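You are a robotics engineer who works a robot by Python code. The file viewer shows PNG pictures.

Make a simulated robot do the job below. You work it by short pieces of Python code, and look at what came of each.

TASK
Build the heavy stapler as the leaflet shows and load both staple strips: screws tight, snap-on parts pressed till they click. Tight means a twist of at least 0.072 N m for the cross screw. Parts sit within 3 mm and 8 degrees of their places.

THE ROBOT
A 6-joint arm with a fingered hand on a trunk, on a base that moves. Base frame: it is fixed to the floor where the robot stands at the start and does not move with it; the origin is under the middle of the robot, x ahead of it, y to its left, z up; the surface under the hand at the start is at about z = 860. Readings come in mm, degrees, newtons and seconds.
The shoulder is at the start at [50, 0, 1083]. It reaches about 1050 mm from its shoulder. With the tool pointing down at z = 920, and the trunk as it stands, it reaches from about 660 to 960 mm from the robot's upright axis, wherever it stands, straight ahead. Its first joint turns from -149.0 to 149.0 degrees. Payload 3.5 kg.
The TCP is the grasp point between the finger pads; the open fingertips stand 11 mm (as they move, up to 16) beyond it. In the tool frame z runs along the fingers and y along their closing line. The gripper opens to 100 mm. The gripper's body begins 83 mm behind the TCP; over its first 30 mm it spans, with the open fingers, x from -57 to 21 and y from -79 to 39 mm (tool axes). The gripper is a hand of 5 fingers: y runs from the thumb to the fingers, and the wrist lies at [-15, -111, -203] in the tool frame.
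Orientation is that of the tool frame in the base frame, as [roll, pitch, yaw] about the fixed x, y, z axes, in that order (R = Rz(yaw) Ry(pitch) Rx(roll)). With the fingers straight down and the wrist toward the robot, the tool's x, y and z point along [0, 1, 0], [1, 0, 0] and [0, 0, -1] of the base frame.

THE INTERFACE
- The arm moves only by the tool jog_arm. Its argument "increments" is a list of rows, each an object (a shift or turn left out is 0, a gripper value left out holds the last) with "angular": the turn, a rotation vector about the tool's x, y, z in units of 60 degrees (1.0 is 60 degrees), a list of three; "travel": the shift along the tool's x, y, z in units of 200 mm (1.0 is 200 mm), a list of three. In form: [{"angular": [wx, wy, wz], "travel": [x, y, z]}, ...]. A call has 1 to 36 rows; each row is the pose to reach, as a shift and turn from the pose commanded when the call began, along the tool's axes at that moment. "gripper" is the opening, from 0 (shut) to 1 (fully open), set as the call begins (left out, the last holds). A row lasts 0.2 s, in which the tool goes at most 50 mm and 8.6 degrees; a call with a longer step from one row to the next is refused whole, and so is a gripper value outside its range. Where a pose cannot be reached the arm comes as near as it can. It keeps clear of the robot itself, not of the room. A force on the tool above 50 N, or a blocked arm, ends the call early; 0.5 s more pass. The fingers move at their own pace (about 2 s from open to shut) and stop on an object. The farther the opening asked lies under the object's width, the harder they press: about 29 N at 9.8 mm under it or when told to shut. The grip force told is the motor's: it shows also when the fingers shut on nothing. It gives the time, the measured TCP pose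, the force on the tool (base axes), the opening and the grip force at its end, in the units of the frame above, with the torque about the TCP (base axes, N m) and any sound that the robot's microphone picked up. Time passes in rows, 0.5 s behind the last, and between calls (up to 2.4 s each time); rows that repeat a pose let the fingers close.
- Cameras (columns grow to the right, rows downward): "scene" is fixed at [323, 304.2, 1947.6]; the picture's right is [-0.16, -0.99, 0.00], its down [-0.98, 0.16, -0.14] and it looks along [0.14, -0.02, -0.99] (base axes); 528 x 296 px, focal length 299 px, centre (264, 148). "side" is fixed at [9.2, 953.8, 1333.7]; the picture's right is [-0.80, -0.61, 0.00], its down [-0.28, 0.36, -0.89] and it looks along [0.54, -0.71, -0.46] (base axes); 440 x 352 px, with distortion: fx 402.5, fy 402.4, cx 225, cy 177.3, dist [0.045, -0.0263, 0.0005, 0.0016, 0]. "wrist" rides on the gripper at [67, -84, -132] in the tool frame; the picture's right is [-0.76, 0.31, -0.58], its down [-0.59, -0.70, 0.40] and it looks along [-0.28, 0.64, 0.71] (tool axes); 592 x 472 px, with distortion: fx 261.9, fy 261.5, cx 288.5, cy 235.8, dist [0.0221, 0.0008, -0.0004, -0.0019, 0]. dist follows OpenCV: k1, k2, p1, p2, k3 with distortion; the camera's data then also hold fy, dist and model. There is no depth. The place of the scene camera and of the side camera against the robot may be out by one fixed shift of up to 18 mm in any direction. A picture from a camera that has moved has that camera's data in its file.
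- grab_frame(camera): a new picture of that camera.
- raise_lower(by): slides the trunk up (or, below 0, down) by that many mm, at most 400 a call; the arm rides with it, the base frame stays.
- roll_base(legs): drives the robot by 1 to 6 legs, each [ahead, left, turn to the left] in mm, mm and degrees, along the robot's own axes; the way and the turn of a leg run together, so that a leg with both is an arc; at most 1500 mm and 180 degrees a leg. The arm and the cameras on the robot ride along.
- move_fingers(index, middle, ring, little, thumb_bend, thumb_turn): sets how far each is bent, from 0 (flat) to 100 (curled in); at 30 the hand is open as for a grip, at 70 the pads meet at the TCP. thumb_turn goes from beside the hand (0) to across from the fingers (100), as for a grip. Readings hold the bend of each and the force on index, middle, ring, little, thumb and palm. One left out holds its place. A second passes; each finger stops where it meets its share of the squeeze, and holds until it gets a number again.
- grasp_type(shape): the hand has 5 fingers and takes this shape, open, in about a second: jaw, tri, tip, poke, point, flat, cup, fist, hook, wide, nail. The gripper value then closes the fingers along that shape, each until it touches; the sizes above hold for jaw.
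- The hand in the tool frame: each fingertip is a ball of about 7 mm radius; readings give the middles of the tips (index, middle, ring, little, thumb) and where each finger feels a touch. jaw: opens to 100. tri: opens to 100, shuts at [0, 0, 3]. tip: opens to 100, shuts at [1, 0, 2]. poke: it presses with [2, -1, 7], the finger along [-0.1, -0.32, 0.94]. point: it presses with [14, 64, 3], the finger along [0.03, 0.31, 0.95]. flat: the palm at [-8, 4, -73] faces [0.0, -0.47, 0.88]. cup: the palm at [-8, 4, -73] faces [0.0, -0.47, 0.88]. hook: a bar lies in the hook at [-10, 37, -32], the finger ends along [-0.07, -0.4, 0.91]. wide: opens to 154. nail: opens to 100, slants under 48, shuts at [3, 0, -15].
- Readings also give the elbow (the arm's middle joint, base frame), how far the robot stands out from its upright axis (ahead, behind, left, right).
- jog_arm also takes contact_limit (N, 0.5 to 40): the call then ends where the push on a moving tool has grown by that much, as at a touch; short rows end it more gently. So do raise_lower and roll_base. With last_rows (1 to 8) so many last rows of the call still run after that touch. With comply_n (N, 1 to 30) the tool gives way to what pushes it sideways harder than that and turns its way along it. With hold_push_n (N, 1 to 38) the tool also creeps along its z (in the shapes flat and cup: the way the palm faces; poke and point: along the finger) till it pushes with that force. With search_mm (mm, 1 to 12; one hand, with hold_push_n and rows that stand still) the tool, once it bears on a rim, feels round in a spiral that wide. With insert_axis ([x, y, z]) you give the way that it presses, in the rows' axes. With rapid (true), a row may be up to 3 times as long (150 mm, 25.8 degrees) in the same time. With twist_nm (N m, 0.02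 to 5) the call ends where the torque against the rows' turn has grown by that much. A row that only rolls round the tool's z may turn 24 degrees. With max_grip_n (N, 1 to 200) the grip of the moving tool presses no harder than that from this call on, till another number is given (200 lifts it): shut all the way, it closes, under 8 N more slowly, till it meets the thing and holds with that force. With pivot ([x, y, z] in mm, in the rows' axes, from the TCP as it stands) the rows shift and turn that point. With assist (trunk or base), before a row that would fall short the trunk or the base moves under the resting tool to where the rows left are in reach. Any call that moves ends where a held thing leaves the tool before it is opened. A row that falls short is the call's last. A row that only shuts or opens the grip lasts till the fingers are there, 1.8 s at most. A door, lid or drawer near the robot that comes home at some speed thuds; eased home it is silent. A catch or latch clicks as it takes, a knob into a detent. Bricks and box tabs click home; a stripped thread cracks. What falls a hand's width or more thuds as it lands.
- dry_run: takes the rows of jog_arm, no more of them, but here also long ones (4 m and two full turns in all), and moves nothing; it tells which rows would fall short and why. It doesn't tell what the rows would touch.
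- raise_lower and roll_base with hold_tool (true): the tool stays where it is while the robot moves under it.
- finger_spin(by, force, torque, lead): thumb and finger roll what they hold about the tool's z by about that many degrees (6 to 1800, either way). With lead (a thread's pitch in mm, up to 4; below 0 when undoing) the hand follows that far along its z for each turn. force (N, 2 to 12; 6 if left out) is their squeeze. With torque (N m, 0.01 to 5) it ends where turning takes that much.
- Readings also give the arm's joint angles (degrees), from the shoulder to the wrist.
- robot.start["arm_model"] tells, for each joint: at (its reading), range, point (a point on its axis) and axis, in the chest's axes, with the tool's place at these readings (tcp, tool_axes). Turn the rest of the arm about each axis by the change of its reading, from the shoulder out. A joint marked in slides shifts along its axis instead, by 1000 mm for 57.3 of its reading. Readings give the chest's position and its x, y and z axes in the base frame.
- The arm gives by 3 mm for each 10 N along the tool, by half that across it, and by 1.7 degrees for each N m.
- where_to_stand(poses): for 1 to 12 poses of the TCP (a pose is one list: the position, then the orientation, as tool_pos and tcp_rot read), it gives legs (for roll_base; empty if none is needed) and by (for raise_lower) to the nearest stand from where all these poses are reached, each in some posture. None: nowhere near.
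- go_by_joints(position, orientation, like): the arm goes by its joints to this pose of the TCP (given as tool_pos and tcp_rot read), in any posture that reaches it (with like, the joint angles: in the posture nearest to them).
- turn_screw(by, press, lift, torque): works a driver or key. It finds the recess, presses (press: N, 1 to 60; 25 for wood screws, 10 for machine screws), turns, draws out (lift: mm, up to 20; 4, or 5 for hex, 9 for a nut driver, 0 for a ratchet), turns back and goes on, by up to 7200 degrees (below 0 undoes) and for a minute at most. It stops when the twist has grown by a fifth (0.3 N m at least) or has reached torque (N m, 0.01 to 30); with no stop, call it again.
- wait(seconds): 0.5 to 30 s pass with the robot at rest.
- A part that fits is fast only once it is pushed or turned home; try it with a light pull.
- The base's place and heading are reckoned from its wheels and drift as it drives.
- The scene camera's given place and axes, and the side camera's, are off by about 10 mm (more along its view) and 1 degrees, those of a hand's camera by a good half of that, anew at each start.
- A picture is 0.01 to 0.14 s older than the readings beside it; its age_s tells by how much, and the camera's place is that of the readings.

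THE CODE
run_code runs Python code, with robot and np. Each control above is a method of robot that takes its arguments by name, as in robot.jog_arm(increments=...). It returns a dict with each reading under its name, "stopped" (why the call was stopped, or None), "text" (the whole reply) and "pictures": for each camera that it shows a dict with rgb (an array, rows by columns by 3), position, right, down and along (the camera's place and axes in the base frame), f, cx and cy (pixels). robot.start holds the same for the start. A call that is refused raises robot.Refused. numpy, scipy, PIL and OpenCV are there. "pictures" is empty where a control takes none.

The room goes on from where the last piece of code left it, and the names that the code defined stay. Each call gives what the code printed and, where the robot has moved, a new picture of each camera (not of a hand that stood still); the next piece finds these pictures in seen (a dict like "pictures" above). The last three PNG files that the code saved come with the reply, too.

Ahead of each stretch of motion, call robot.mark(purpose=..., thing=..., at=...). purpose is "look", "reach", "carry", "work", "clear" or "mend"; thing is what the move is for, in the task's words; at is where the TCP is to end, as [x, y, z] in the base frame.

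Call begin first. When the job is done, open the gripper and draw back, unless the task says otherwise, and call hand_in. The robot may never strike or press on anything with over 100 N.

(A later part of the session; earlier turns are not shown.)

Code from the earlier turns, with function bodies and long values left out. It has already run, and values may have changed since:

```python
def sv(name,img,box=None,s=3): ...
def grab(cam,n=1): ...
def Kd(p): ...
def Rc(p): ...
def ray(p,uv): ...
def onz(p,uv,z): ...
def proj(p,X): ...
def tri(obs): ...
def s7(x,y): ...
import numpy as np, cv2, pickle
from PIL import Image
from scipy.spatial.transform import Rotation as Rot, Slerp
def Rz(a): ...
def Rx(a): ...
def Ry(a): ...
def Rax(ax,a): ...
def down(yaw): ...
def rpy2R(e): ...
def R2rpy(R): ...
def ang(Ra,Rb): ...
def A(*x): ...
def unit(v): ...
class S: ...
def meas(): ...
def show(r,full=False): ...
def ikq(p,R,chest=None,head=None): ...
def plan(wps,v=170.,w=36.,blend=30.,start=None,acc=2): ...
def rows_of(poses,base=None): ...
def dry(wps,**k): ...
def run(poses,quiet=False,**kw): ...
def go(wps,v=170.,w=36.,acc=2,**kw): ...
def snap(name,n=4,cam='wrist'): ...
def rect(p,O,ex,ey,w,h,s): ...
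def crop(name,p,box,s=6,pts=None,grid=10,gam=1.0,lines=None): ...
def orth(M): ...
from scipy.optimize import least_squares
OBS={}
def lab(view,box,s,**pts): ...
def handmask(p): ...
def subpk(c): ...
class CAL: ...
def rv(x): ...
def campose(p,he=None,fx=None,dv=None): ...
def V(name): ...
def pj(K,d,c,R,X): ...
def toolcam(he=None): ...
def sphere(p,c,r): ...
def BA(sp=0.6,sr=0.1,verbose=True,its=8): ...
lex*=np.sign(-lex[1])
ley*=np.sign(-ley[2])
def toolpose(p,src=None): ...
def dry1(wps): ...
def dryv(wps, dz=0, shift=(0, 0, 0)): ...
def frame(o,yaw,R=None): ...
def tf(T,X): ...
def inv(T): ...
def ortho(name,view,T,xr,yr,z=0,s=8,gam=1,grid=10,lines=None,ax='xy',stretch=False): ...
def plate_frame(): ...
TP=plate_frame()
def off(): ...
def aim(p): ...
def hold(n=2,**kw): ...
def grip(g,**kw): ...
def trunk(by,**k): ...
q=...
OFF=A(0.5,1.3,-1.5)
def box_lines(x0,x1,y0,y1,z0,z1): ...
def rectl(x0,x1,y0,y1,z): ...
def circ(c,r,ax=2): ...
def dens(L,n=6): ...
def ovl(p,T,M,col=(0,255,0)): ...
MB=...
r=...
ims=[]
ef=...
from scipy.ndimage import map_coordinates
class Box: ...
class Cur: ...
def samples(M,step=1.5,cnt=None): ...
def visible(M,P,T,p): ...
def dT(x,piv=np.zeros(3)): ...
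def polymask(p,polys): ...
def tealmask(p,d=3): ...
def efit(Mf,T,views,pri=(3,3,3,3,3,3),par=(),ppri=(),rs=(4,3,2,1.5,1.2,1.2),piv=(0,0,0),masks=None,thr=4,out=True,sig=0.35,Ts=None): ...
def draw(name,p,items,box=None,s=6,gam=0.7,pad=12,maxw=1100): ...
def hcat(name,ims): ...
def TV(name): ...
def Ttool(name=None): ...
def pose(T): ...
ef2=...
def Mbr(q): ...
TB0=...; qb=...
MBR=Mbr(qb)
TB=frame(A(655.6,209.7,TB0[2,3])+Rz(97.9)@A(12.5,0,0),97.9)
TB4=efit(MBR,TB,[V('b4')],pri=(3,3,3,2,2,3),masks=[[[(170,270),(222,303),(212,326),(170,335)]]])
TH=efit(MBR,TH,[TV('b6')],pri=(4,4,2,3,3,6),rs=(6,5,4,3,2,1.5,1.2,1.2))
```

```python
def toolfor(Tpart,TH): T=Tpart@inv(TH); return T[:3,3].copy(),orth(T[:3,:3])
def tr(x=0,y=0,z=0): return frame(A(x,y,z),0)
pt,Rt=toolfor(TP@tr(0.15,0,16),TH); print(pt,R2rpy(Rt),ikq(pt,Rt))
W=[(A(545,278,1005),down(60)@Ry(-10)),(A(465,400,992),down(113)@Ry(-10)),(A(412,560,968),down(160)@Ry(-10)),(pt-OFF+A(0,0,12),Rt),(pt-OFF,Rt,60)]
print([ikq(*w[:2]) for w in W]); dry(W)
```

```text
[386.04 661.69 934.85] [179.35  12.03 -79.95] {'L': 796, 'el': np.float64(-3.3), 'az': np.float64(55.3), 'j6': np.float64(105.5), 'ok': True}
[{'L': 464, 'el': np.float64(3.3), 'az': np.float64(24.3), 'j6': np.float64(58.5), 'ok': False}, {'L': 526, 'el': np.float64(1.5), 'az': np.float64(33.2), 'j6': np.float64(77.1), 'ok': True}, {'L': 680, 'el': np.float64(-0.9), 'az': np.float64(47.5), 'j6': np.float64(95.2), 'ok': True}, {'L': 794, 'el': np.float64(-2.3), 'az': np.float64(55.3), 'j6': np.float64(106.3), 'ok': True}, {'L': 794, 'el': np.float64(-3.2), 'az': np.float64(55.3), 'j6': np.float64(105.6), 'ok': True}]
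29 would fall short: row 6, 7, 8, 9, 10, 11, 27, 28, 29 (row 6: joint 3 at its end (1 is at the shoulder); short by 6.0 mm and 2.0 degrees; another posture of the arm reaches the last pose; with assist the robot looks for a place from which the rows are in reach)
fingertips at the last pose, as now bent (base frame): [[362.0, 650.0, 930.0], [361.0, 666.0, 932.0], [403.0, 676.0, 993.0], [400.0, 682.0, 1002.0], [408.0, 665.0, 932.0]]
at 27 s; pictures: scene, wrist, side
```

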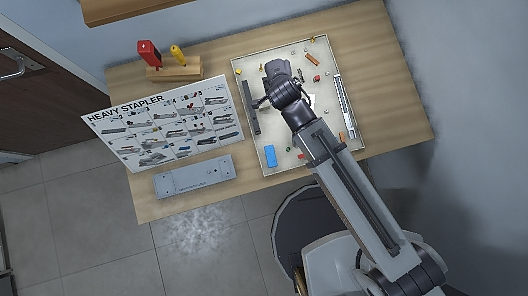

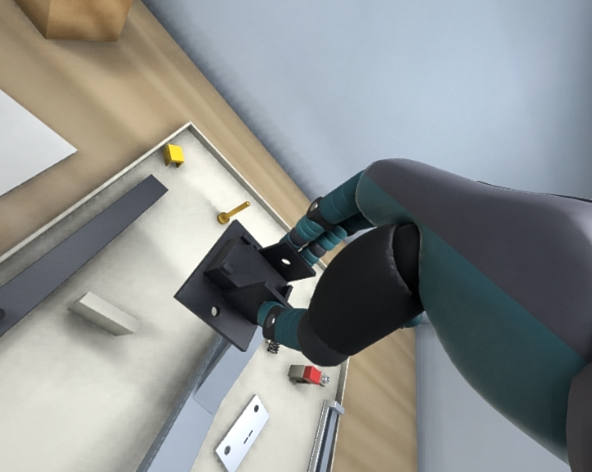

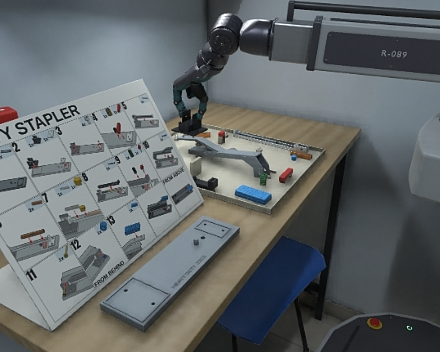

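```python
AM=robot.start['arm_model']
def fk(q):
    T=np.eye(4)
    for i in range(7):
        a=A(*AM['axis'][i]); d=q[i]-AM['at'][i]
        if np.linalg.norm(a)<.5: continue
        if AM['slides'][i]: T=T@frame(a*d*1000/57.3,0)
        else: R=Rax(a,d); c=A(*AM['point'][i]); T=T@frame(c-R@c,0,R)
    return T@frame(A(*AM['tcp']),0,orth(np.array(AM['tool_axes']).T))
def chestT(dz=0,shift=(0,0,0),turn=0):
    return frame(A(*S.last['chest position'])+A(0,0,dz)+A(*shift),0,Rz(turn)@orth(np.array(S.last['chest axes']).T))
def ik(p,R,q0=None,C=None):
    C=chestT() if C is None else C; Tt=inv(C)@frame(p,0,R); q0=np.array(S.last['joint angles'] if q0 is None else q0,float); ii=[0,1,3,4,5,6]
    def f(x):
        q=q0.copy();q[ii]=x;T=fk(q); return np.r_[T[:3,3]-Tt[:3,3],200*Rot.from_matrix(T[:3,:3]@Tt[:3,:3].T).as_rotvec()]
    r=least_squares(f,q0[ii],method='lm'); q=q0.copy(); q[ii]=r.x; return q
def trace(W,C=None,start=None,q0=None,**k):
    q=q0; Q=[]
    for p,R in plan(W,start=start,**k): q=ik(p,R,q,C); Q.append(q)
    Q=np.array(Q); rg=np.array(AM['range']); bad=[(i,j) for i in range(len(Q)) for j in(0,1,3,4,5,6) if not rg[j,0]+(0.15 if j==3 else 1)<Q[i,j]<rg[j,1]-(0.15 if j==3 else 1)]
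    print('n',len(Q),'min',Q.min(0).round(1),'max',Q.max(0).round(1),'end',Q[-1].round(1),'bad',bad[:12]); return Q
W=[(A(572,278,1005),down(62)@Ry(-10)),(A(470,392,992),down(113)@Ry(-10)),(A(412,560,968),down(160)@Ry(-10)),(pt-OFF+A(0,0,12),Rt),(pt-OFF,Rt,60)]
Q=trace(W); dry(W)
for dz in (-20,30): print(dryv([w[:2] for w in W],dz))
```

```text
n 29 min [ -55.3   86.9    0.     0.6  -18.6 -105.8 -135. ] max [-22.6  93.2   0.   18.   38.2 -55.   14.9] end [ -55.3   86.9    0.    18.    34.8 -105.6 -135. ] bad []
29 would fall short: row 27, 28, 29 (row 27: joint 3, 5 at its end (1 is at the shoulder); short by 6.0 mm and 115.0 degrees; another posture of the arm reaches the last pose; with assist the robot looks for a place from which the rows are in reach)
fingertips at the last pose, as now bent (base frame): [[362.0, 650.0, 930.0], [361.0, 666.0, 932.0], [403.0, 676.0, 993.0], [400.0, 682.0, 1002.0], [408.0, 665.0, 932.0]]
would fall short: row 4, 5 (row 4: joint 5 at its end (1 is at the shoulder); short by 37.0 mm and 116.0 degrees; another posture of the arm reaches the last pose; with assist the robot looks for a place from which the rows are in reach)
would fall short: row 4, 5 (row 4: joint 5 at its end (1 is at the shoulder); short by 35.0 mm and 107.0 degrees; another posture of the arm reaches the last pose; with assist the robot looks for a place from which the rows are in reach)
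at 27 s; pictures: scene, wrist, side
```

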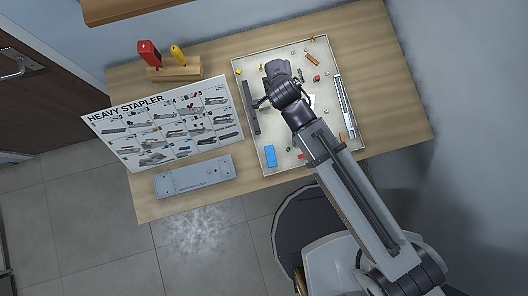

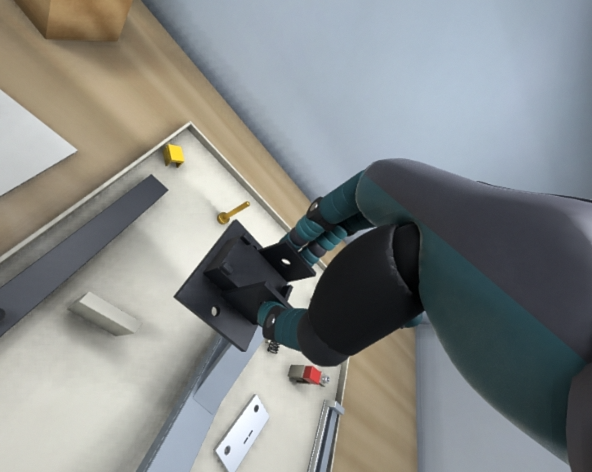

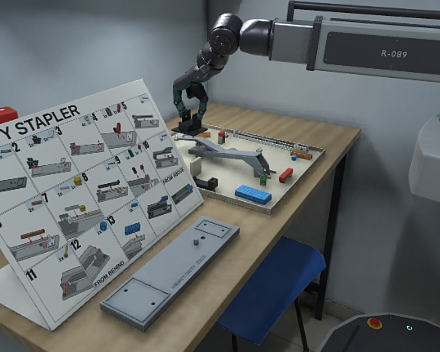

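```python
r=go(W[:2]+[(A(405,590,962),down(166)@Ry(-11))])
p=snap('b7',6); print(r['fingertips'],r['finger forces'])
dry(W[3:])
```

```text
t 32.6 pos [405.3, 590.4, 960.1] rot [-180.0, 11.0, -103.8] F [-0.3, -0.2, -2.0] T [0.02, 0.0, 0.0] w 30.2 gf 21.6 stop None
    touch: [[10.1, 20.3, 3.2], [-7.2, 20.4, 5.5], -, -, [0.7, -18.7, 2.9]] | joints allow a turn about the tool's z of: [270.0, -60.0]
    meas-cmd [ 0.3  0.4 -1.9] [-0.  -0.   0.2] q [-49.6, 88.6, 0.0, 13.0, 37.7, -96.5, -118.6] chest z 1179.4
[[8.7, 25.5, 3.1], [-6.7, 23.9, 5.0], [-22.4, -19.2, -54.5], [-31.9, -17.3, -61.4], [1.3, -23.0, 3.4]] [6.0, 16.1, 0.0, 0.0, 22.0, 0.0]
7 every row is in reach
fingertips at the last pose, as now bent (base frame): [[363.0, 649.0, 931.0], [361.0, 665.0, 932.0], [403.0, 675.0, 994.0], [400.0, 682.0, 1002.0], [409.0, 665.0, 932.0]]
at 33 s; pictures: scene, wrist, side
```

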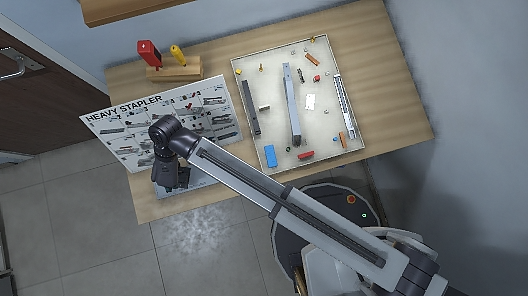

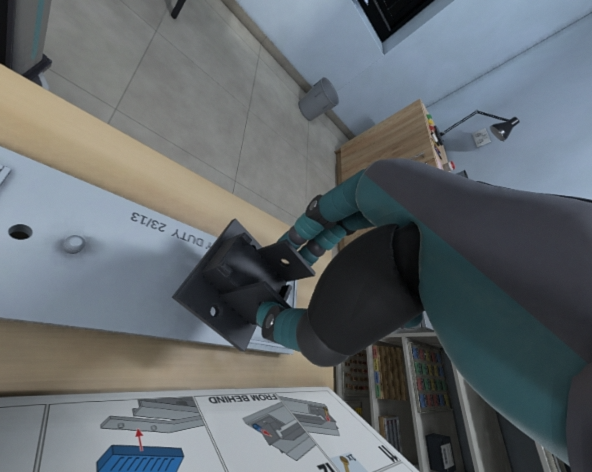

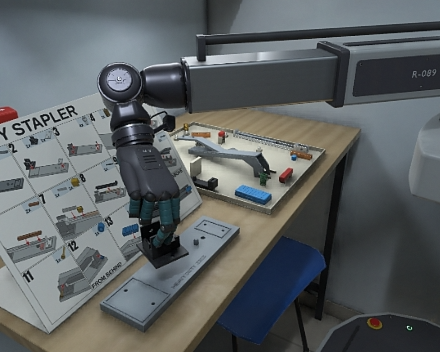

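```python
mp=r'''
def patch(p,X,ex,ey,h,s,blur=0):
    q=dict(p); q['rgb']=p['f32'].mean(2).astype(np.float32)
    im=rect(q,X-(ex+ey)*h/s,ex,ey,(2*h+1.01)/s,(2*h+1.01)/s,s)
    return cv2.GaussianBlur(im,(0,0),blur) if blur else im
def inview(p,X,ex,ey,r,mask):
    c=np.array([X+a*r*ex+b*r*ey for a in(-1,0,1) for b in(-1,0,1)])
    if ((c-p['position'])@p['along']).min()<20: return False
    u=proj(p,c); h,w=mask.shape
    if u.min()<1 or u[:,0].max()>w-2 or u[:,1].max()>h-2: return False
    u=np.round(u).astype(int); return not mask[u[:,1],u[:,0]].any()
def matchfeat(v,names,ex,ey,refs,h=16,s=2.,sr=10,thr=0.85,mask=None,out=True):
    p=V(v); m=(handmask(p)>0)|polymask(p,mask); n0=0; D=[]
    for n in names:
        X=CAL.X[n]
        if not inview(p,X,ex,ey,h/s,m): continue
        best=(0,)
        for rf in refs:
            if rf not in OBS[n]: continue
            pr=V(rf); d=ray(pr,OBS[n][rf])[0]; nn=np.cross(ex,ey); Xr=pr['position']+d*((X-pr['position'])@nn)/(d@nn)
            if not inview(pr,Xr,ex,ey,h/s,handmask(pr)>0): continue
            mx,px,py=subpk(cv2.matchTemplate(patch(p,X,ex,ey,h+sr,s,.7),patch(pr,Xr,ex,ey,h,s,.7),cv2.TM_CCOEFF_NORMED))
            if mx>best[0]: best=(mx,px-sr,py-sr)
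        if best[0]>thr: OBS[n][v]=proj(p,X+(best[1]*ex+best[2]*ey)/s); n0+=1; D.append((best[1]/s,best[2]/s))
    if out: print(v,'matched',n0,np.median(D,0) if D else '')
'''
exec(mp)
LF=[n for n in OBS if n.startswith('lf')]
# text on the plate as planar features
pex,pey=TP[:3,0],TP[:3,1]; zp=np.mean([CAL.X[n][2] for n in('PcFL','PcFR','PcNR','SH')])
for n,x,ref in (('lfp0',50,'l3'),('lfp1',62,'l3'),('lfp2',124,'l2'),('lfp3',134,'l2'),('lfp4',142,'l2')):
    X=tf(TP,(x,-32,0)); X[2]=zp; OBS[n]={ref:proj(V(ref),X)}; CAL.X[n]=X
PF=['lfp%d'%i for i in range(5)]
for v in ('b7','sd'): matchfeat(v,PF,pex,pey,['l2','l3'],h=14,s=3.,sr=12,thr=0.7)
matchfeat('b7',['SH'],pex,pey,['l2'],h=22,s=3.,sr=12,thr=0.7)
matchfeat('b7',LF,lex,ley,['l1','l2','l3'],h=14)
a=ortho(None,'b7',TP,(40,215),(-50,50),z=zp-TP[2,3],s=6,stretch=True); b=ortho(None,'l2',TP,(40,215),(-50,50),z=zp-TP[2,3],s=6,stretch=True)
Image.fromarray(np.vstack([a,b])).save('a.png')
BA(sp=0.4,sr=0.07); TP=plate_frame(); print(pose(TP))
```

```text
b7 matched 3 [2.32 2.41]
sd matched 3 [1.52 1.26]
b7 matched 1 [1.82 2.27]
b7 matched 10 [ 1.12 -2.6 ]
mix cost 193.2 he [-2.18 -1.73  2.38 -0.32 -0.32 -0.02] +- [0.3  0.44 0.68 0.11 0.05 0.05] tips [ 0.39  1.06  0.17  0.4   0.05  0.16  0.1   0.12 -0.67  0.    0.01 -0.78]
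{'scene': array([-17.39,   2.66,  -0.64,  -0.1 ,  -0.4 ,   0.33]), 'side': array([-13.2 ,  -7.19,   0.35,  -0.09,   0.26,  -0.2 ])}
b1 [-0.02  0.01 -0.19 -0.    0.05  0.01] 18 rms 0.17 []
b7 [-0.05 -0.02 -0.88  0.1   0.07 -0.19] 14 rms 0.33 [('lf23', array([-0.9, -0.1])), ('lf79', array([-1. , -0.1]))]
l1 [-0.3   0.36  0.64  0.05 -0.01  0.03] 55 rms 0.04 []
l2 [-0.05 -0.54  0.01  0.02  0.03  0.1 ] 97 rms 0.38 [('lfp3', array([1.8, 0.5])), ('lfp4', array([ 4.5, -1.1]))]
l3 [ 0.01  0.03 -0.06 -0.05 -0.01 -0.01] 71 rms 0.06 []
sc None 14 rms 0.17 []
sd None 83 rms 0.11 []
t1 [ 0.39 -0.51  0.32  0.   -0.02 -0.03] 14 rms 0.11 []
t2 [ 0.53  0.36  0.29  0.04 -0.06  0.01] 27 rms 0.18 []
w0 [-0.49  0.31 -0.14  0.03  0.08  0.09] 12 rms 0.1 []
xyz [388.08 646.93 877.83] yaw -83.33 pitch 0.00 roll 0.00
at 33 s; pictures: a.png
```

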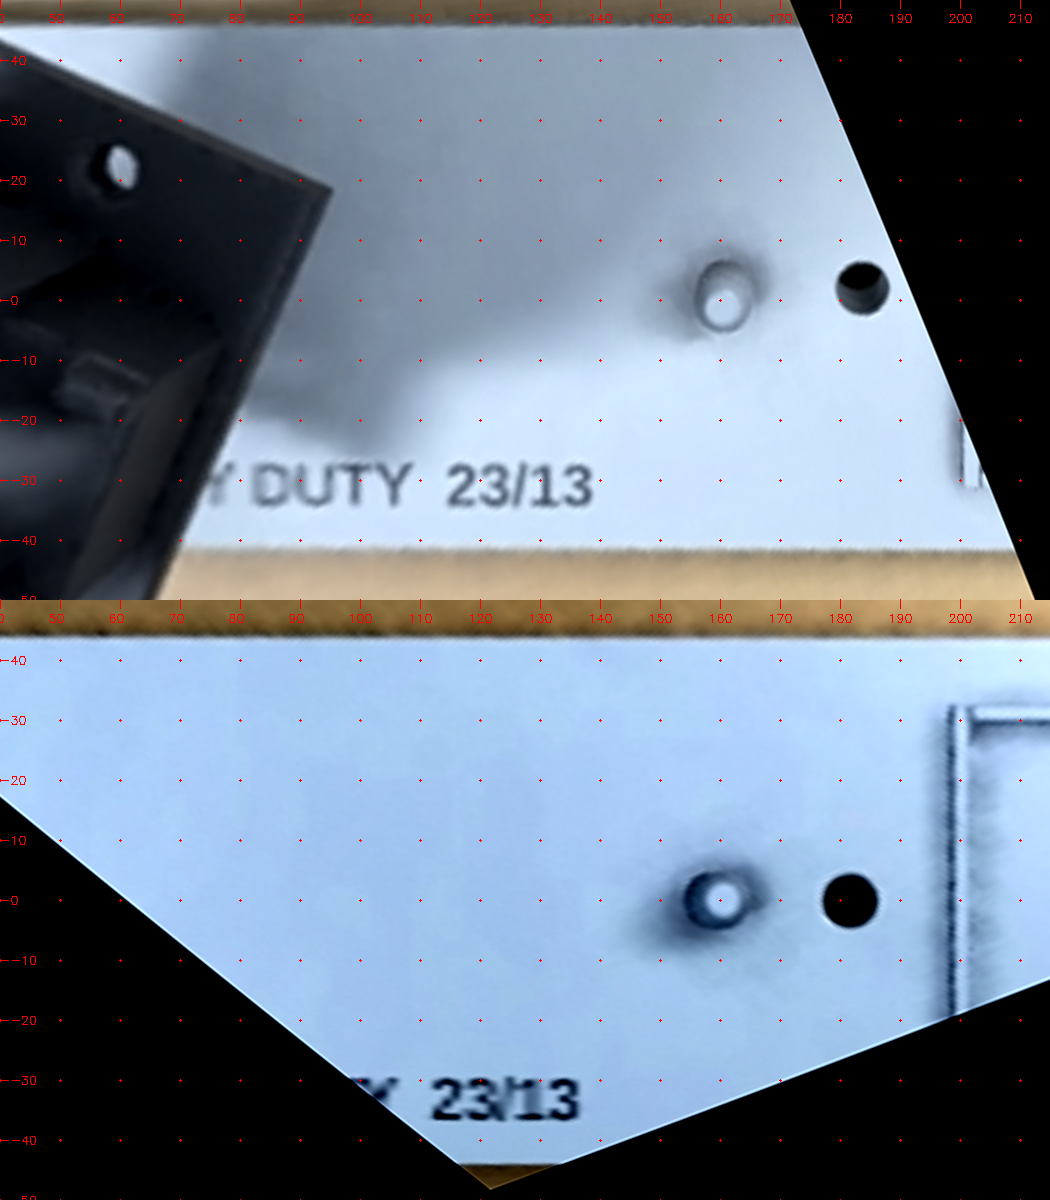

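```python
del OBS['lfp4']; PF.remove('lfp4'); OBS['lfp3'].pop('sd',None)
BA(sp=0.45,sr=0.08); TP=plate_frame(); print(pose(TP))
TH=efit(MBR,TH,[TV('b7')],pri=(2,2,1,2,2,2),rs=(3,2,1.5,1.2,1.2)); print(pose(Ttool('b5')@TH))
pt,Rt=toolfor(TP@tr(0.15,0,12),TH); print(pt,R2rpy(Rt))
r=go([(pt-OFF+A(0,0,10),Rt),(pt-OFF,Rt,50)])
p=snap('b8',6)
def Mplate():
    return [Box(-40.5,248.5,-43.7,43.7,-14,0),Box(-37.1,-34.6,-39.4,39.4,0,2),Box(26.9,29.4,-39.4,39.4,0,2),Box(-34.6,26.9,36.9,39.4,0,2),Box(-34.6,26.9,-39.4,-36.9,0,2),
            Box(198.5,201,-32.4,32.4,0,2),Box(232.3,234.8,-32.4,32.4,0,2),Box(201,232.3,29.9,32.4,0,2),Box(201,232.3,-32.4,-29.9,0,2)]+[Cur(circ((x,y,0),r_)) for x,y,r_ in((0,28,3),(0,-28,3),(221.7,21,3),(221.7,-21,3),(181.7,0,4.4))]
MPL=Mplate()
draw('a.png',V('b8'),[(MPL,TP),(MBR,Ttool('b8')@TH)],box=(100,170,330,380),s=6,gam=0.6)
```

```text
mix cost 159.2 he [-1.88 -0.75  2.08 -0.05 -0.39 -0.01] +- [0.31 0.48 0.69 0.12 0.06 0.06] tips [ 0.56  1.24  0.35  0.57  0.24  0.36  0.01  0.43 -0.55  0.24  0.14 -0.53]
{'scene': array([-16.86,   3.05,  -0.78,  -0.11,  -0.36,   0.32]), 'side': array([-10.28,  -6.54,   1.98,  -0.22,   0.58,  -0.22])}
b1 [-0.27 -0.11 -0.34 -0.01  0.07  0.02] 18 rms 0.17 []
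b7 [-0.13 -0.05 -1.39  0.17  0.05 -0.19] 13 rms 0.18 []
l1 [-0.29  0.47  1.    0.06 -0.01  0.05] 55 rms 0.04 []
l2 [ 0.12 -0.47  0.15  0.03  0.07  0.11] 96 rms 0.14 []
l3 [ 0.1  -0.03 -0.05 -0.06 -0.01 -0.  ] 71 rms 0.06 []
sc None 14 rms 0.16 []
sd None 81 rms 0.1 []
t1 [ 0.21 -0.62  0.28 -0.   -0.01 -0.03] 14 rms 0.11 []
t2 [ 0.47  0.41  0.3   0.07 -0.06  0.  ] 27 rms 0.18 []
w0 [-0.2   0.38  0.04  0.06  0.02  0.06] 12 rms 0.09 []
xyz [387.9  646.81 878.52] yaw -83.34 pitch 0.00 roll 0.00
fit dx [ 0.61 -0.66 -0.79 -0.52  0.19  0.3 ] +- [0.1  0.11 0.19 0.15 0.22 0.12] par [] [(281, 0.13)]
xyz [656.   225.72 865.95] yaw 94.39 pitch -1.46 roll 0.14
[387.47 662.11 931.55] [179.86  11.81 -80.17]
t 34.3 pos [387.5, 663.6, 931.8] rot [-179.9, 11.6, -80.3] F [0.2, 0.6, -1.8] T [0.03, 0.04, -0.01] w 29.4 gf 22.4 stop None
    touch: [[8.8, 21.4, 3.6], [-8.8, 18.0, 3.7], -, -, [0.6, -17.4, 3.2]] | joints allow a turn about the tool's z of: [300.0, -20.0]
    meas-cmd [ 0.53  2.79 -1.25] [-0.17 -0.26 -0.18] q [-55.2, 86.7, 0.0, 18.1, 34.3, -105.1, -134.8] chest z 1179.4
at 34 s; pictures: scene, wrist, side, a.png
```

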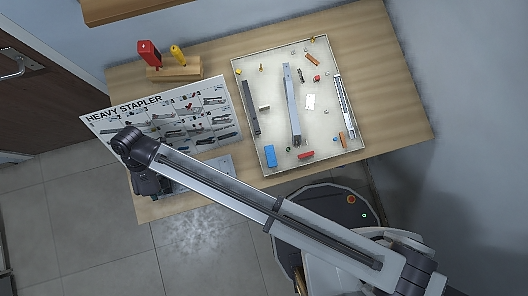

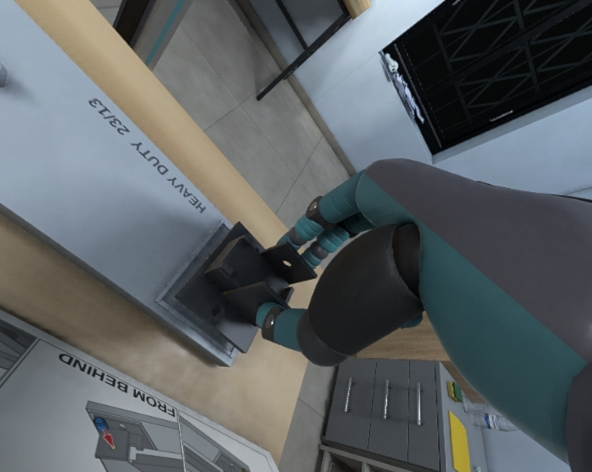

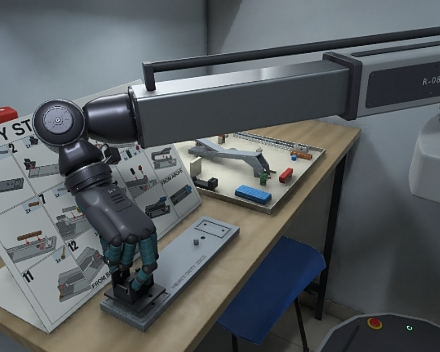

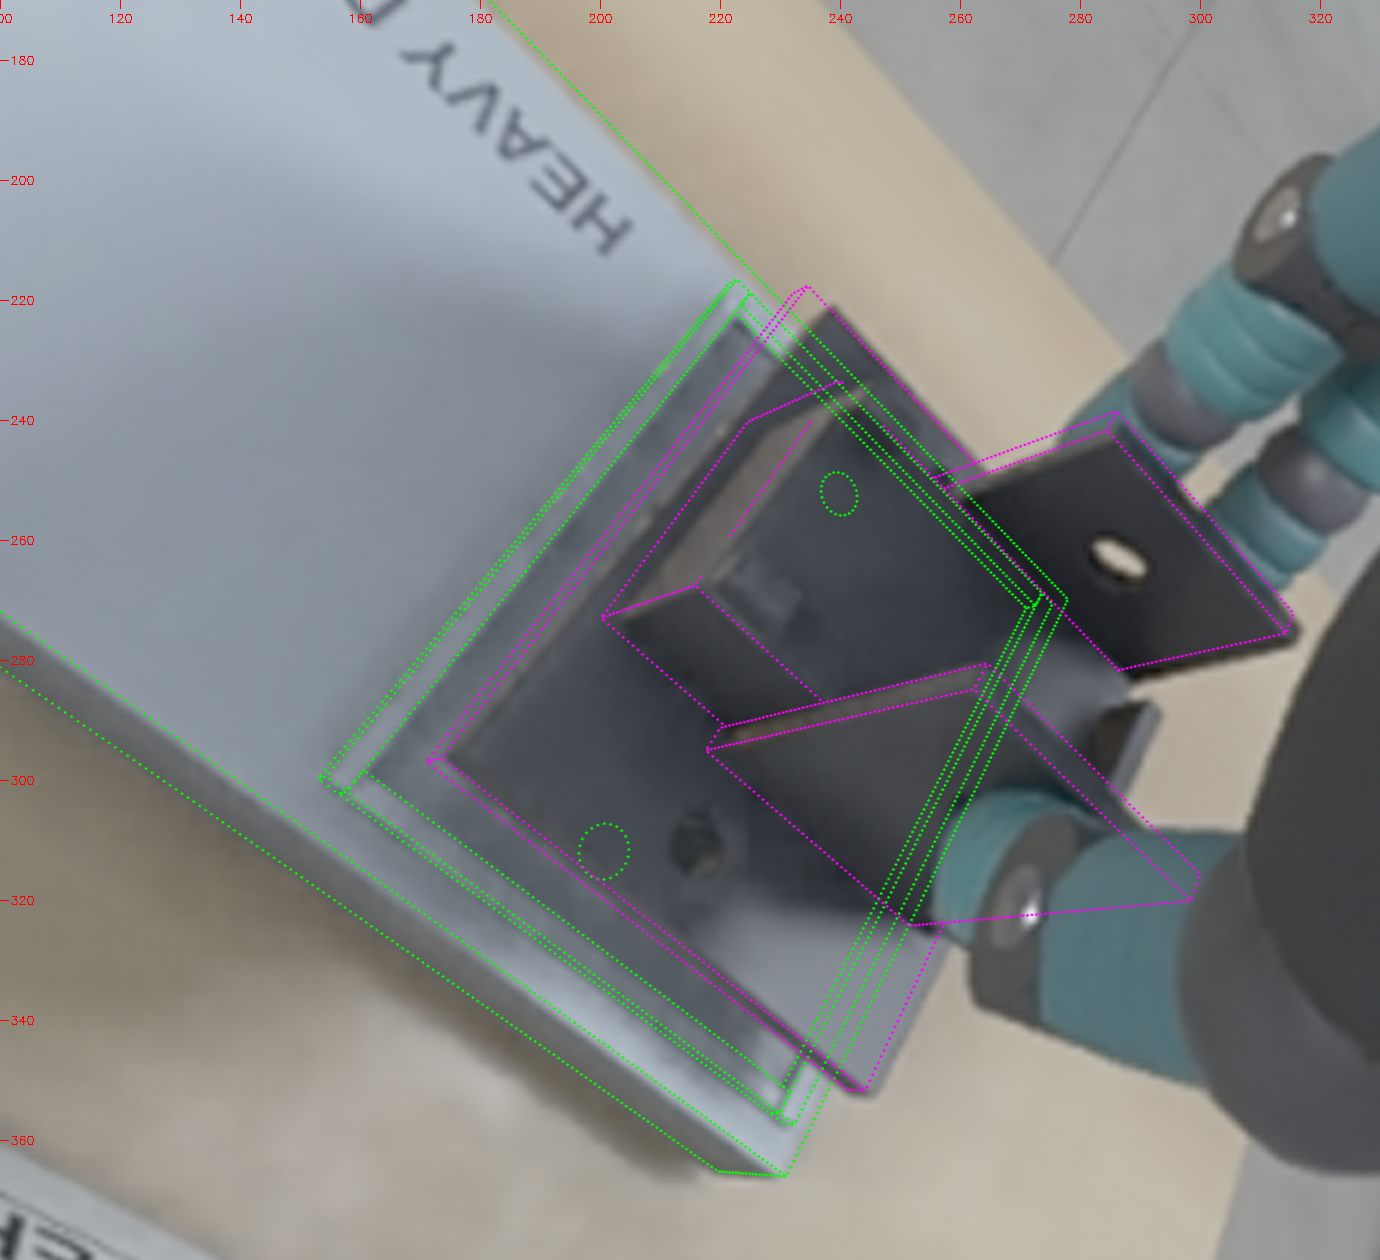

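```python
matchfeat('b8',PF,pex,pey,['l2','l3','b7'],h=14,s=3.,sr=12,thr=0.7)
matchfeat('b8',LF,lex,ley,['l1','l2','l3'],h=14)
BA(sp=0.45,sr=0.08,verbose=False); print(CAL.dv['b8']); TP=plate_frame(); print(pose(TP))
HM=[(225,215),(330,215),(330,370),(250,370),(168,297)]
THn=efit(MBR,TH,[TV('b8')],pri=(3,3,1,3,3,3),rs=(5,4,3,2,1.5,1.2,1.2),piv=(-12,0,38))
print(pose(inv(TP)@Ttool('b8')@THn))
def Mpl(q):
    x0,x1,hy,th,rh,a,b,c=q
    return [Box(x0,x1,-hy,hy,-th,0),Box(a-2.5,a,-c-2.5,c+2.5,0,rh),Box(b,b+2.5,-c-2.5,c+2.5,0,rh),Box(a,b,c,c+2.5,0,rh),Box(a,b,-c-2.5,-c,0,rh),
            Box(198.5,201,-32.4,32.4,0,rh),Box(232.3,234.8,-32.4,32.4,0,rh),Box(201,232.3,29.9,32.4,0,rh),Box(201,232.3,-32.4,-29.9,0,rh)]+[Cur(circ((x,y,0),r_)) for x,y,r_ in((0,28,3),(0,-28,3),(221.7,21,3),(221.7,-21,3),(181.7,0,4.4))]
HP=[(285,215),(370,150),(592,190),(592,472),(540,472),(425,325),(290,418),(222,400),(225,365),(300,310),(315,260)]
TPf,qp=efit(Mpl,TP,[V(v) for v in('l1','l2','l3','b7','b8')],pri=(1,1,1,.1,.1,.3),par=(-40.5,248.5,43.7,14,2,-34.6,26.9,36.9),ppri=[1,1,1,2,.5,.5,.5,.5],masks=[[HP],[HP],[HP],[HP,HM],[HP,HM]],rs=(2,1.5,1.2,1.2))
print(pose(TPf)); MPL=Mpl(qp)
TP8=efit(MPL,TPf,[V('b8')],pri=(1,1,.7,.1,.1,.2),masks=[[HP,HM]],rs=(2,1.5,1.2,1.2))
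print('rel',pose(inv(TP8)@Ttool('b8')@THn))
draw('a.png',V('b8'),[(MPL,TP8),(MBR,Ttool('b8')@THn)],box=(130,200,330,380),s=6,gam=0.6)
q=snap('sd1',6,'side'); q['fixed']='side'
draw('b.png',V('sd1'),[(MPL,TP8),(MBR,Ttool('b8')@THn)],box=(90,260,190,340),s=11,gam=0.6)
```

```text
Traceback (most recent call last):
  File "code35", line 2, in <module>
    matchfeat('b8',PF,pex,pey,['l2','l3','b7'],h=14,s=3.,sr=12,thr=0.7)
    ~~~~~~~~~^^^^^^^^^^^^^^^^^^^^^^^^^^^^^^^^^^^^^^^^^^^^^^^^^^^^^^^^^^
KeyError: 'lfp0'
at 34 s; pictures: none, as the robot has not moved
```

```python
for n,x in (('lfp0',50),('lfp1',62)):
    if n not in CAL.X: X=tf(TP,(x,-32,0)); X[2]=zp; CAL.X[n]=X
matchfeat('b8',PF,pex,pey,['l2','l3','b7'],h=14,s=3.,sr=12,thr=0.7)
matchfeat('b8',LF,lex,ley,['l1','l2','l3'],h=14)
BA(sp=0.45,sr=0.08,verbose=False); print(CAL.dv['b8']); TP=plate_frame(); print(pose(TP))
HM=[(225,215),(330,215),(330,370),(250,370),(168,297)]
THn=efit(MBR,TH,[TV('b8')],pri=(3,3,1,3,3,3),rs=(5,4,3,2,1.5,1.2,1.2),piv=(-12,0,38))
print(pose(inv(TP)@Ttool('b8')@THn))
def Mpl(q):
    x0,x1,hy,th,rh,a,b,c=q
    return [Box(x0,x1,-hy,hy,-th,0),Box(a-2.5,a,-c-2.5,c+2.5,0,rh),Box(b,b+2.5,-c-2.5,c+2.5,0,rh),Box(a,b,c,c+2.5,0,rh),Box(a,b,-c-2.5,-c,0,rh),
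            Box(198.5,201,-32.4,32.4,0,rh),Box(232.3,234.8,-32.4,32.4,0,rh),Box(201,232.3,29.9,32.4,0,rh),Box(201,232.3,-32.4,-29.9,0,rh)]+[Cur(circ((x,y,0),r_)) for x,y,r_ in((0,28,3),(0,-28,3),(221.7,21,3),(221.7,-21,3),(181.7,0,4.4))]
HP=[(285,215),(370,150),(592,190),(592,472),(540,472),(425,325),(290,418),(222,400),(225,365),(300,310),(315,260)]
TPf,qp=efit(Mpl,TP,[V(v) for v in('l1','l2','l3','b7','b8')],pri=(1,1,1,.1,.1,.3),par=(-40.5,248.5,43.7,14,2,-34.6,26.9,36.9),ppri=[1,1,1,2,.5,.5,.5,.5],masks=[[HP],[HP],[HP],[HP,HM],[HP,HM]],rs=(2,1.5,1.2,1.2))
print(pose(TPf)); MPL=Mpl(qp)
TP8=efit(MPL,TPf,[V('b8')],pri=(1,1,.7,.1,.1,.2),masks=[[HP,HM]],rs=(2,1.5,1.2,1.2))
print('rel',pose(inv(TP8)@Ttool('b8')@THn))
draw('a.png',V('b8'),[(MPL,TP8),(MBR,Ttool('b8')@THn)],box=(130,200,330,380),s=6,gam=0.6)
q=snap('sd1',6,'side'); q['fixed']='side'
draw('b.png',V('sd1'),[(MPL,TP8),(MBR,Ttool('b8')@THn)],box=(90,260,190,340),s=11,gam=0.6)
```

```text
b8 matched 4 [-0.01 -0.57]
b8 matched 1 [-3.98 -1.5 ]
mix cost 188.7 he [-1.77 -1.53  2.34 -0.28 -0.38 -0.01] +- [0.28 0.44 0.67 0.11 0.06 0.05] tips [ 0.53  1.28  0.29  0.6   0.16  0.37  0.19  0.29 -0.52  0.23  0.14 -0.55]
[ 0.13 -0.54 -0.5   0.05  0.    0.03]
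xyz [388.09 647.07 878.26] yaw -83.35 pitch 0.00 roll 0.00
fit dx [-0.85  0.47  0.03 -1.14  2.94 -2.39] +- [0.14 0.15 0.23 0.17 0.22 0.12] par [] [(291, 0.18)]
xyz [-2.67 -0.54 11.83] yaw -2.53 pitch 2.82 roll -0.99
fit dx [-0.12  0.1  -1.21  0.1  -0.14 -0.04] +- [0.04 0.02 0.11 0.08 0.03 0.01] par [-40.48 247.71  43.67  14.18   2.18 -34.79  27.37  37.  ] [(399, 0.2), (506, 0.23), (1007, 0.24), (131, 0.47), (464, 0.35)]
xyz [388.18 647.2  877.05] yaw -83.40 pitch -0.14 roll 0.10
fit dx [-0.05 -0.16 -0.78  0.02  0.07  0.06] +- [0.09 0.08 0.22 0.09 0.08 0.04] par [] [(481, 0.17)]
rel xyz [-2.48 -0.45 13.82] yaw -2.55 pitch 2.88 roll -1.11
at 34 s; pictures: a.png, b.png
```

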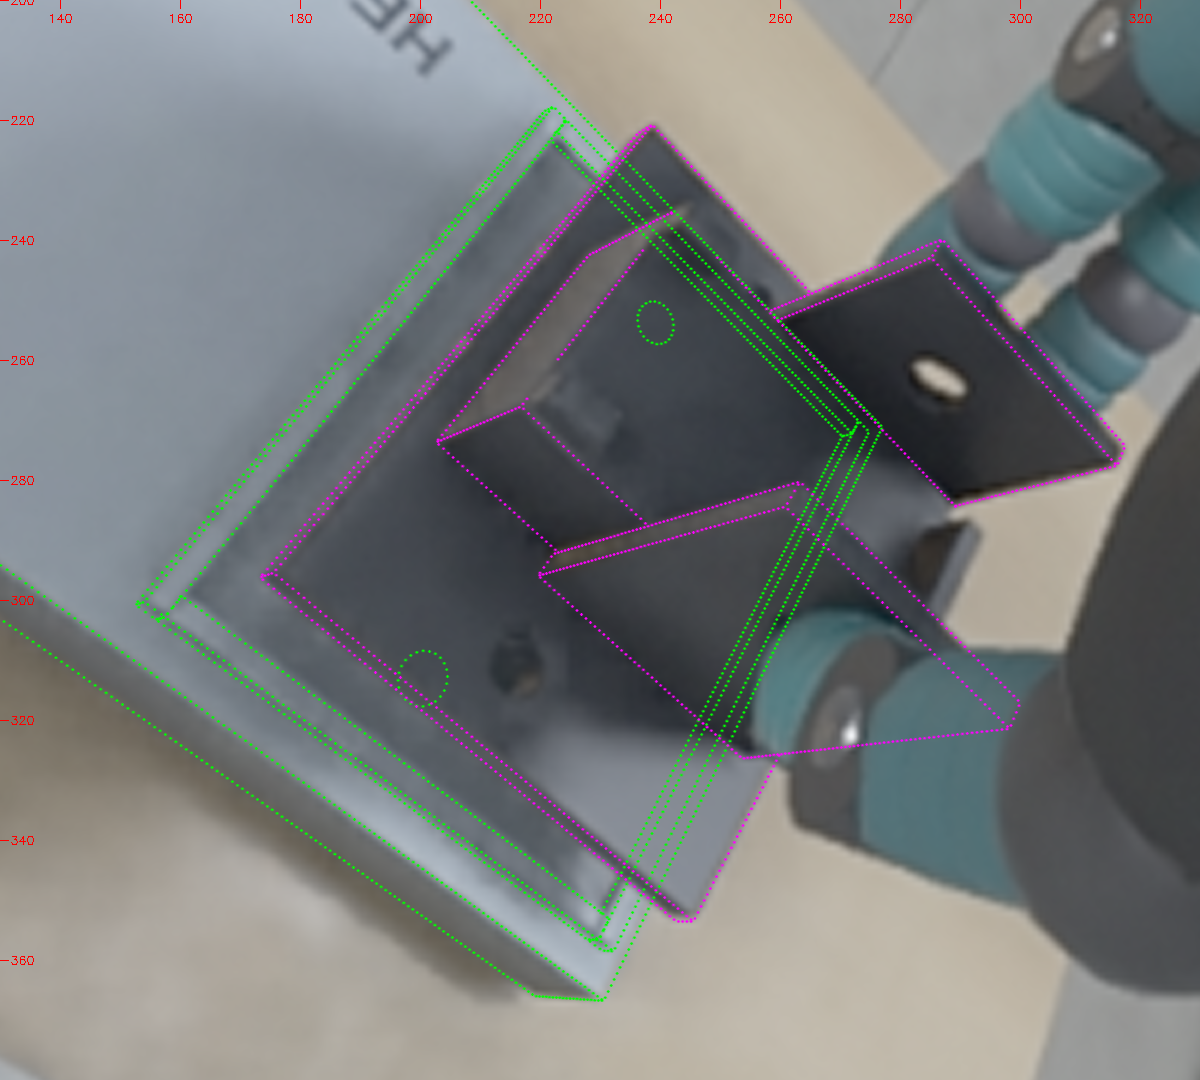

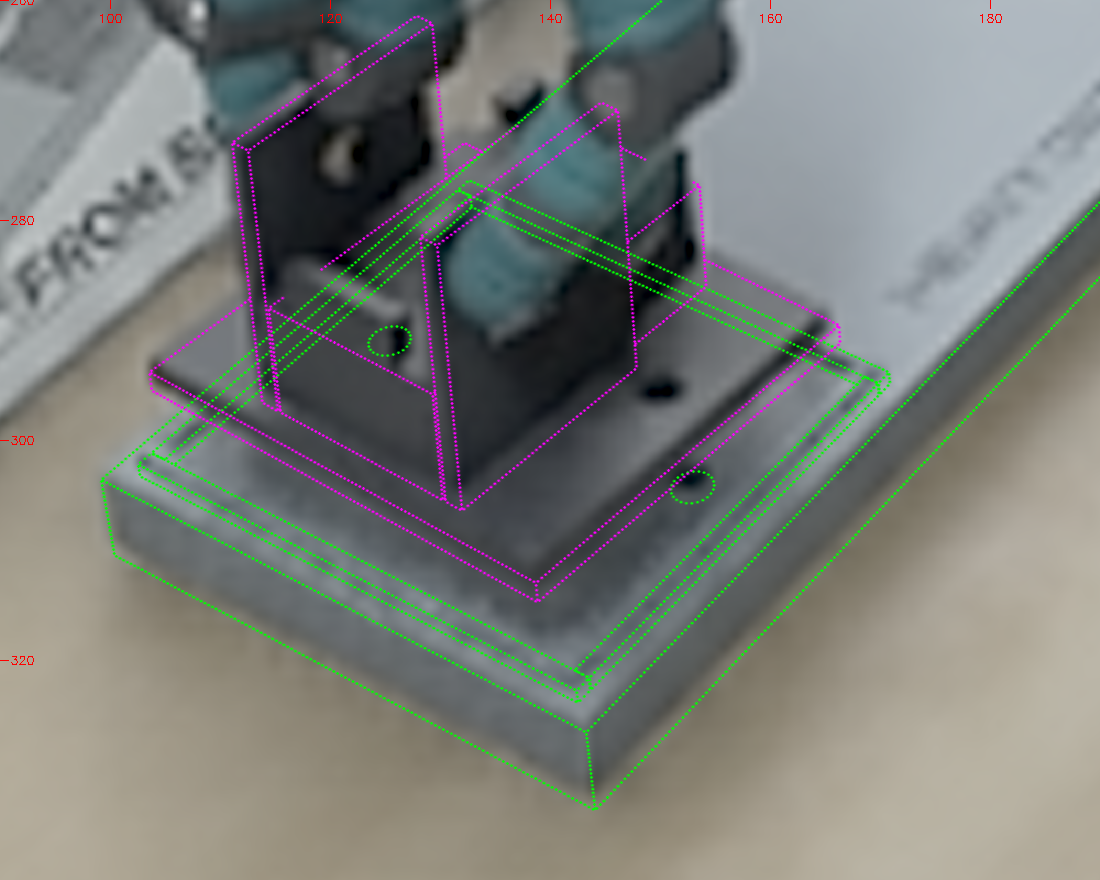

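```python
for n in LF: OBS[n].pop('b8',None)
def corr(Tnow,Twant):
    T=Twant@inv(Tnow)@frame(S.cp,0,S.cR); return T[:3,3].copy(),orth(T[:3,:3])
TH=THn
pt,Rt=corr(Ttool('b8')@TH,TP8@tr(0.25,0,4.5))
r=go([(pt,Rt)],v=25)
p=snap('b9',6)
TH=efit(MBR,TH,[TV('b9')],pri=(3,3,.7,3,3,3),rs=(5,4,3,2,1.5,1.2,1.2),piv=(-12,0,38))
TP9=efit(MPL,TP8,[V('b9')],pri=(1,1,.7,.1,.1,.2),masks=[[HP,HM]],rs=(2,1.5,1.2,1.2))
print('rel',pose(inv(TP9)@Ttool('b9')@TH))
draw('a.png',V('b9'),[(MPL,TP9),(MBR,Ttool('b9')@TH)],box=(130,200,330,380),s=6,gam=0.6)
```

```text
t 35.6 pos [386.2, 660.8, 921.7] rot [-179.4, 8.9, -77.5] F [-0.6, -0.4, -1.7] T [-0.02, 0.01, 0.02] w 29.6 gf 21.9 stop None
    touch: [[9.0, 19.8, 4.0], [-9.9, 18.9, 4.0], -, -, [-1.4, -18.9, 2.2]] | joints allow a turn about the tool's z of: [290.0, -10.0]
    meas-cmd [-0.    0.65 -1.42] [0.05 0.1  0.02] q [-56.1, 86.2, 0.0, 18.6, 31.4, -106.9, -135.7] chest z 1179.4
fit dx [-0.08  0.75  1.03  0.72 -0.85  1.35] +- [0.15 0.17 0.28 0.2  0.28 0.15] par [] [(286, 0.29)]
fit dx [ 0.33 -0.18  0.19 -0.03  0.03 -0.04] +- [0.24 0.1  0.25 0.09 0.08 0.05] par [] [(342, 0.14)]
rel xyz [1.65 1.32 5.51] yaw 1.53 pitch -0.75 roll 0.51
at 36 s; pictures: scene, wrist, side, a.png
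```

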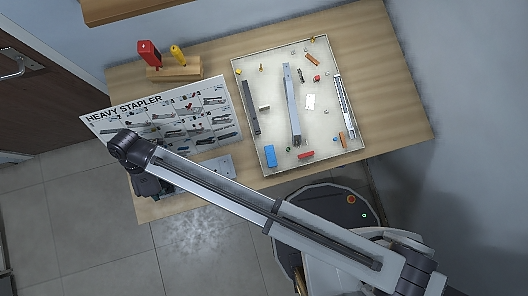

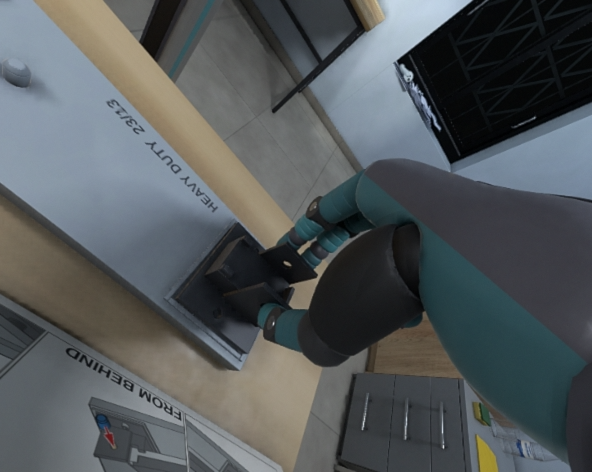

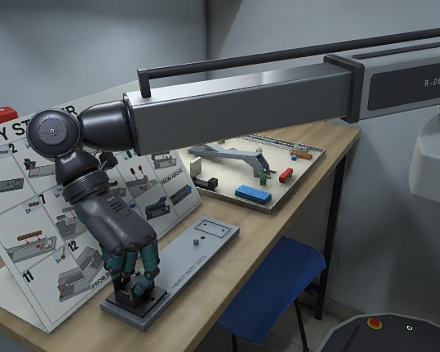

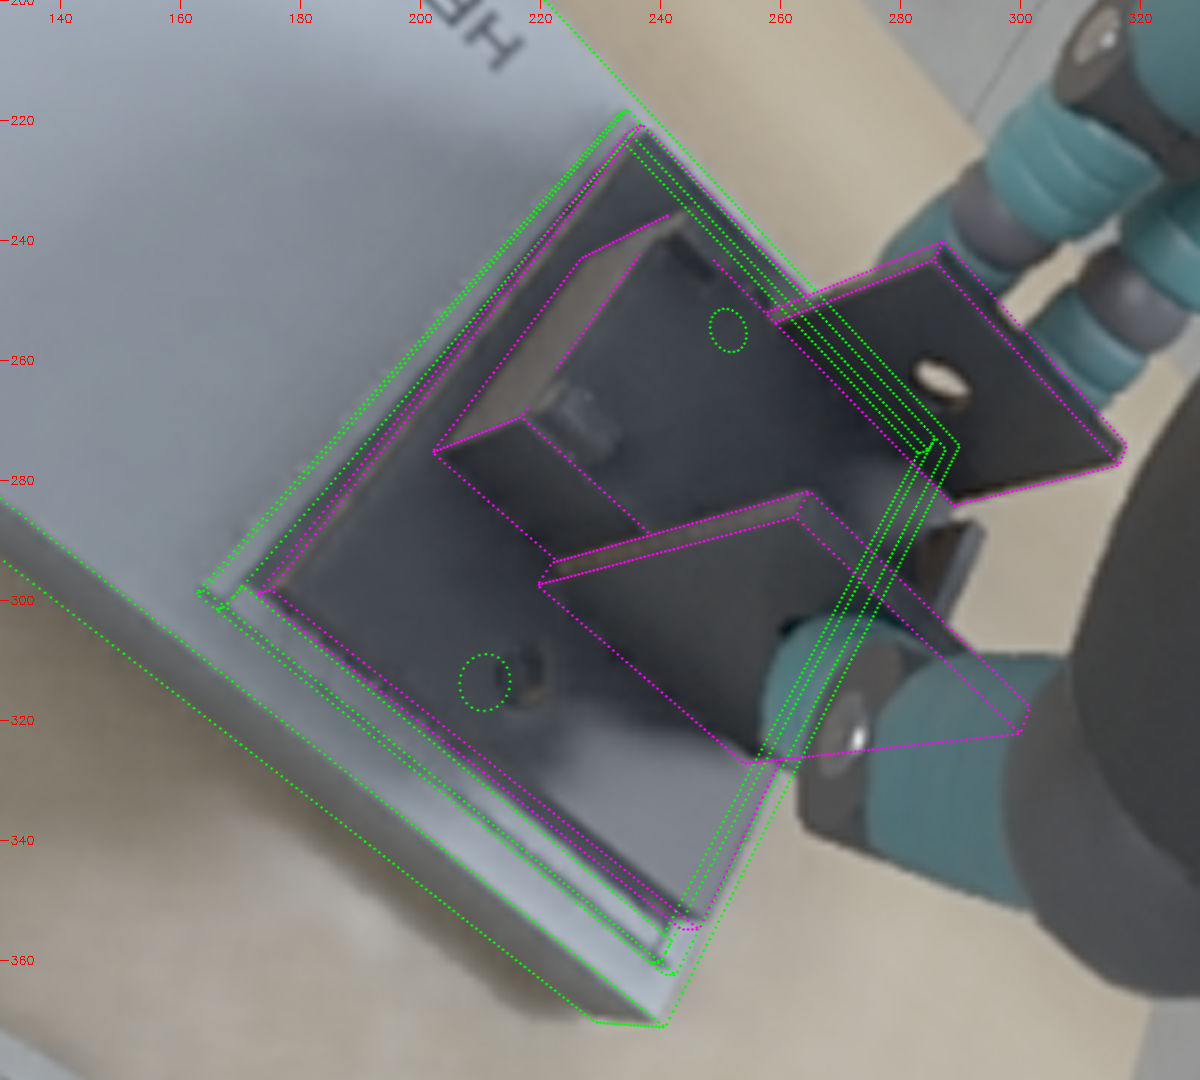

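```python
def rebase(p,Tseen,Ttrue):
    D=Ttrue@inv(Tseen); q=dict(p); q['position']=tf(D,p['position'])
    for k in('right','down','along'): q[k]=D[:3,:3]@p[k]
    return q
TPs=efit(MPL,TPf,[V('sd')],pri=(2,2,2,.3,.3,.3),rs=(2,1.5,1.2,1.2),piv=(100,0,0))
def sideview(name,n=8):
    q=snap(name,n,'side'); q['fixed']='side'; return rebase(V(name),TPs,np.eye(4))   # camera in the plate's frame
sv_=sideview('sd2'); wv_=rebase(V('b9'),TP9,np.eye(4))
Tr=efit(MBR,inv(TP9)@Ttool('b9')@TH,[wv_,sv_],pri=(3,3,3,3,3,3),rs=(1.5,1.5,1.2,1.2,1,1),piv=(-12,0,38),masks=[[],[[(128,250),(160,250),(160,290),(128,295)],[(100,250),(128,250),(125,270),(100,275)]]])
print(pose(Tr))
hcat('a.png',[draw(None,wv_,[(MBR,Tr)],box=(160,210,325,370),s=5,gam=.6),draw(None,sv_,[(MBR,Tr)],box=(95,262,175,335),s=10,gam=.6)])
```

```text
fit dx [ 0.96  0.99 -0.56 -0.04  0.03 -0.07] +- [0.48 0.4  0.54 0.11 0.08 0.06] par [] [(1670, 0.22)]
fit dx [-0.36 -0.54 -0.75 -0.31  0.92 -0.1 ] +- [0.11 0.12 0.13 0.19 0.21 0.12] par [] [(285, 0.18), (227, 0.36)]
xyz [0.71 0.53 4.56] yaw 1.44 pitch 0.18 roll 0.20
at 36 s; pictures: a.png
```

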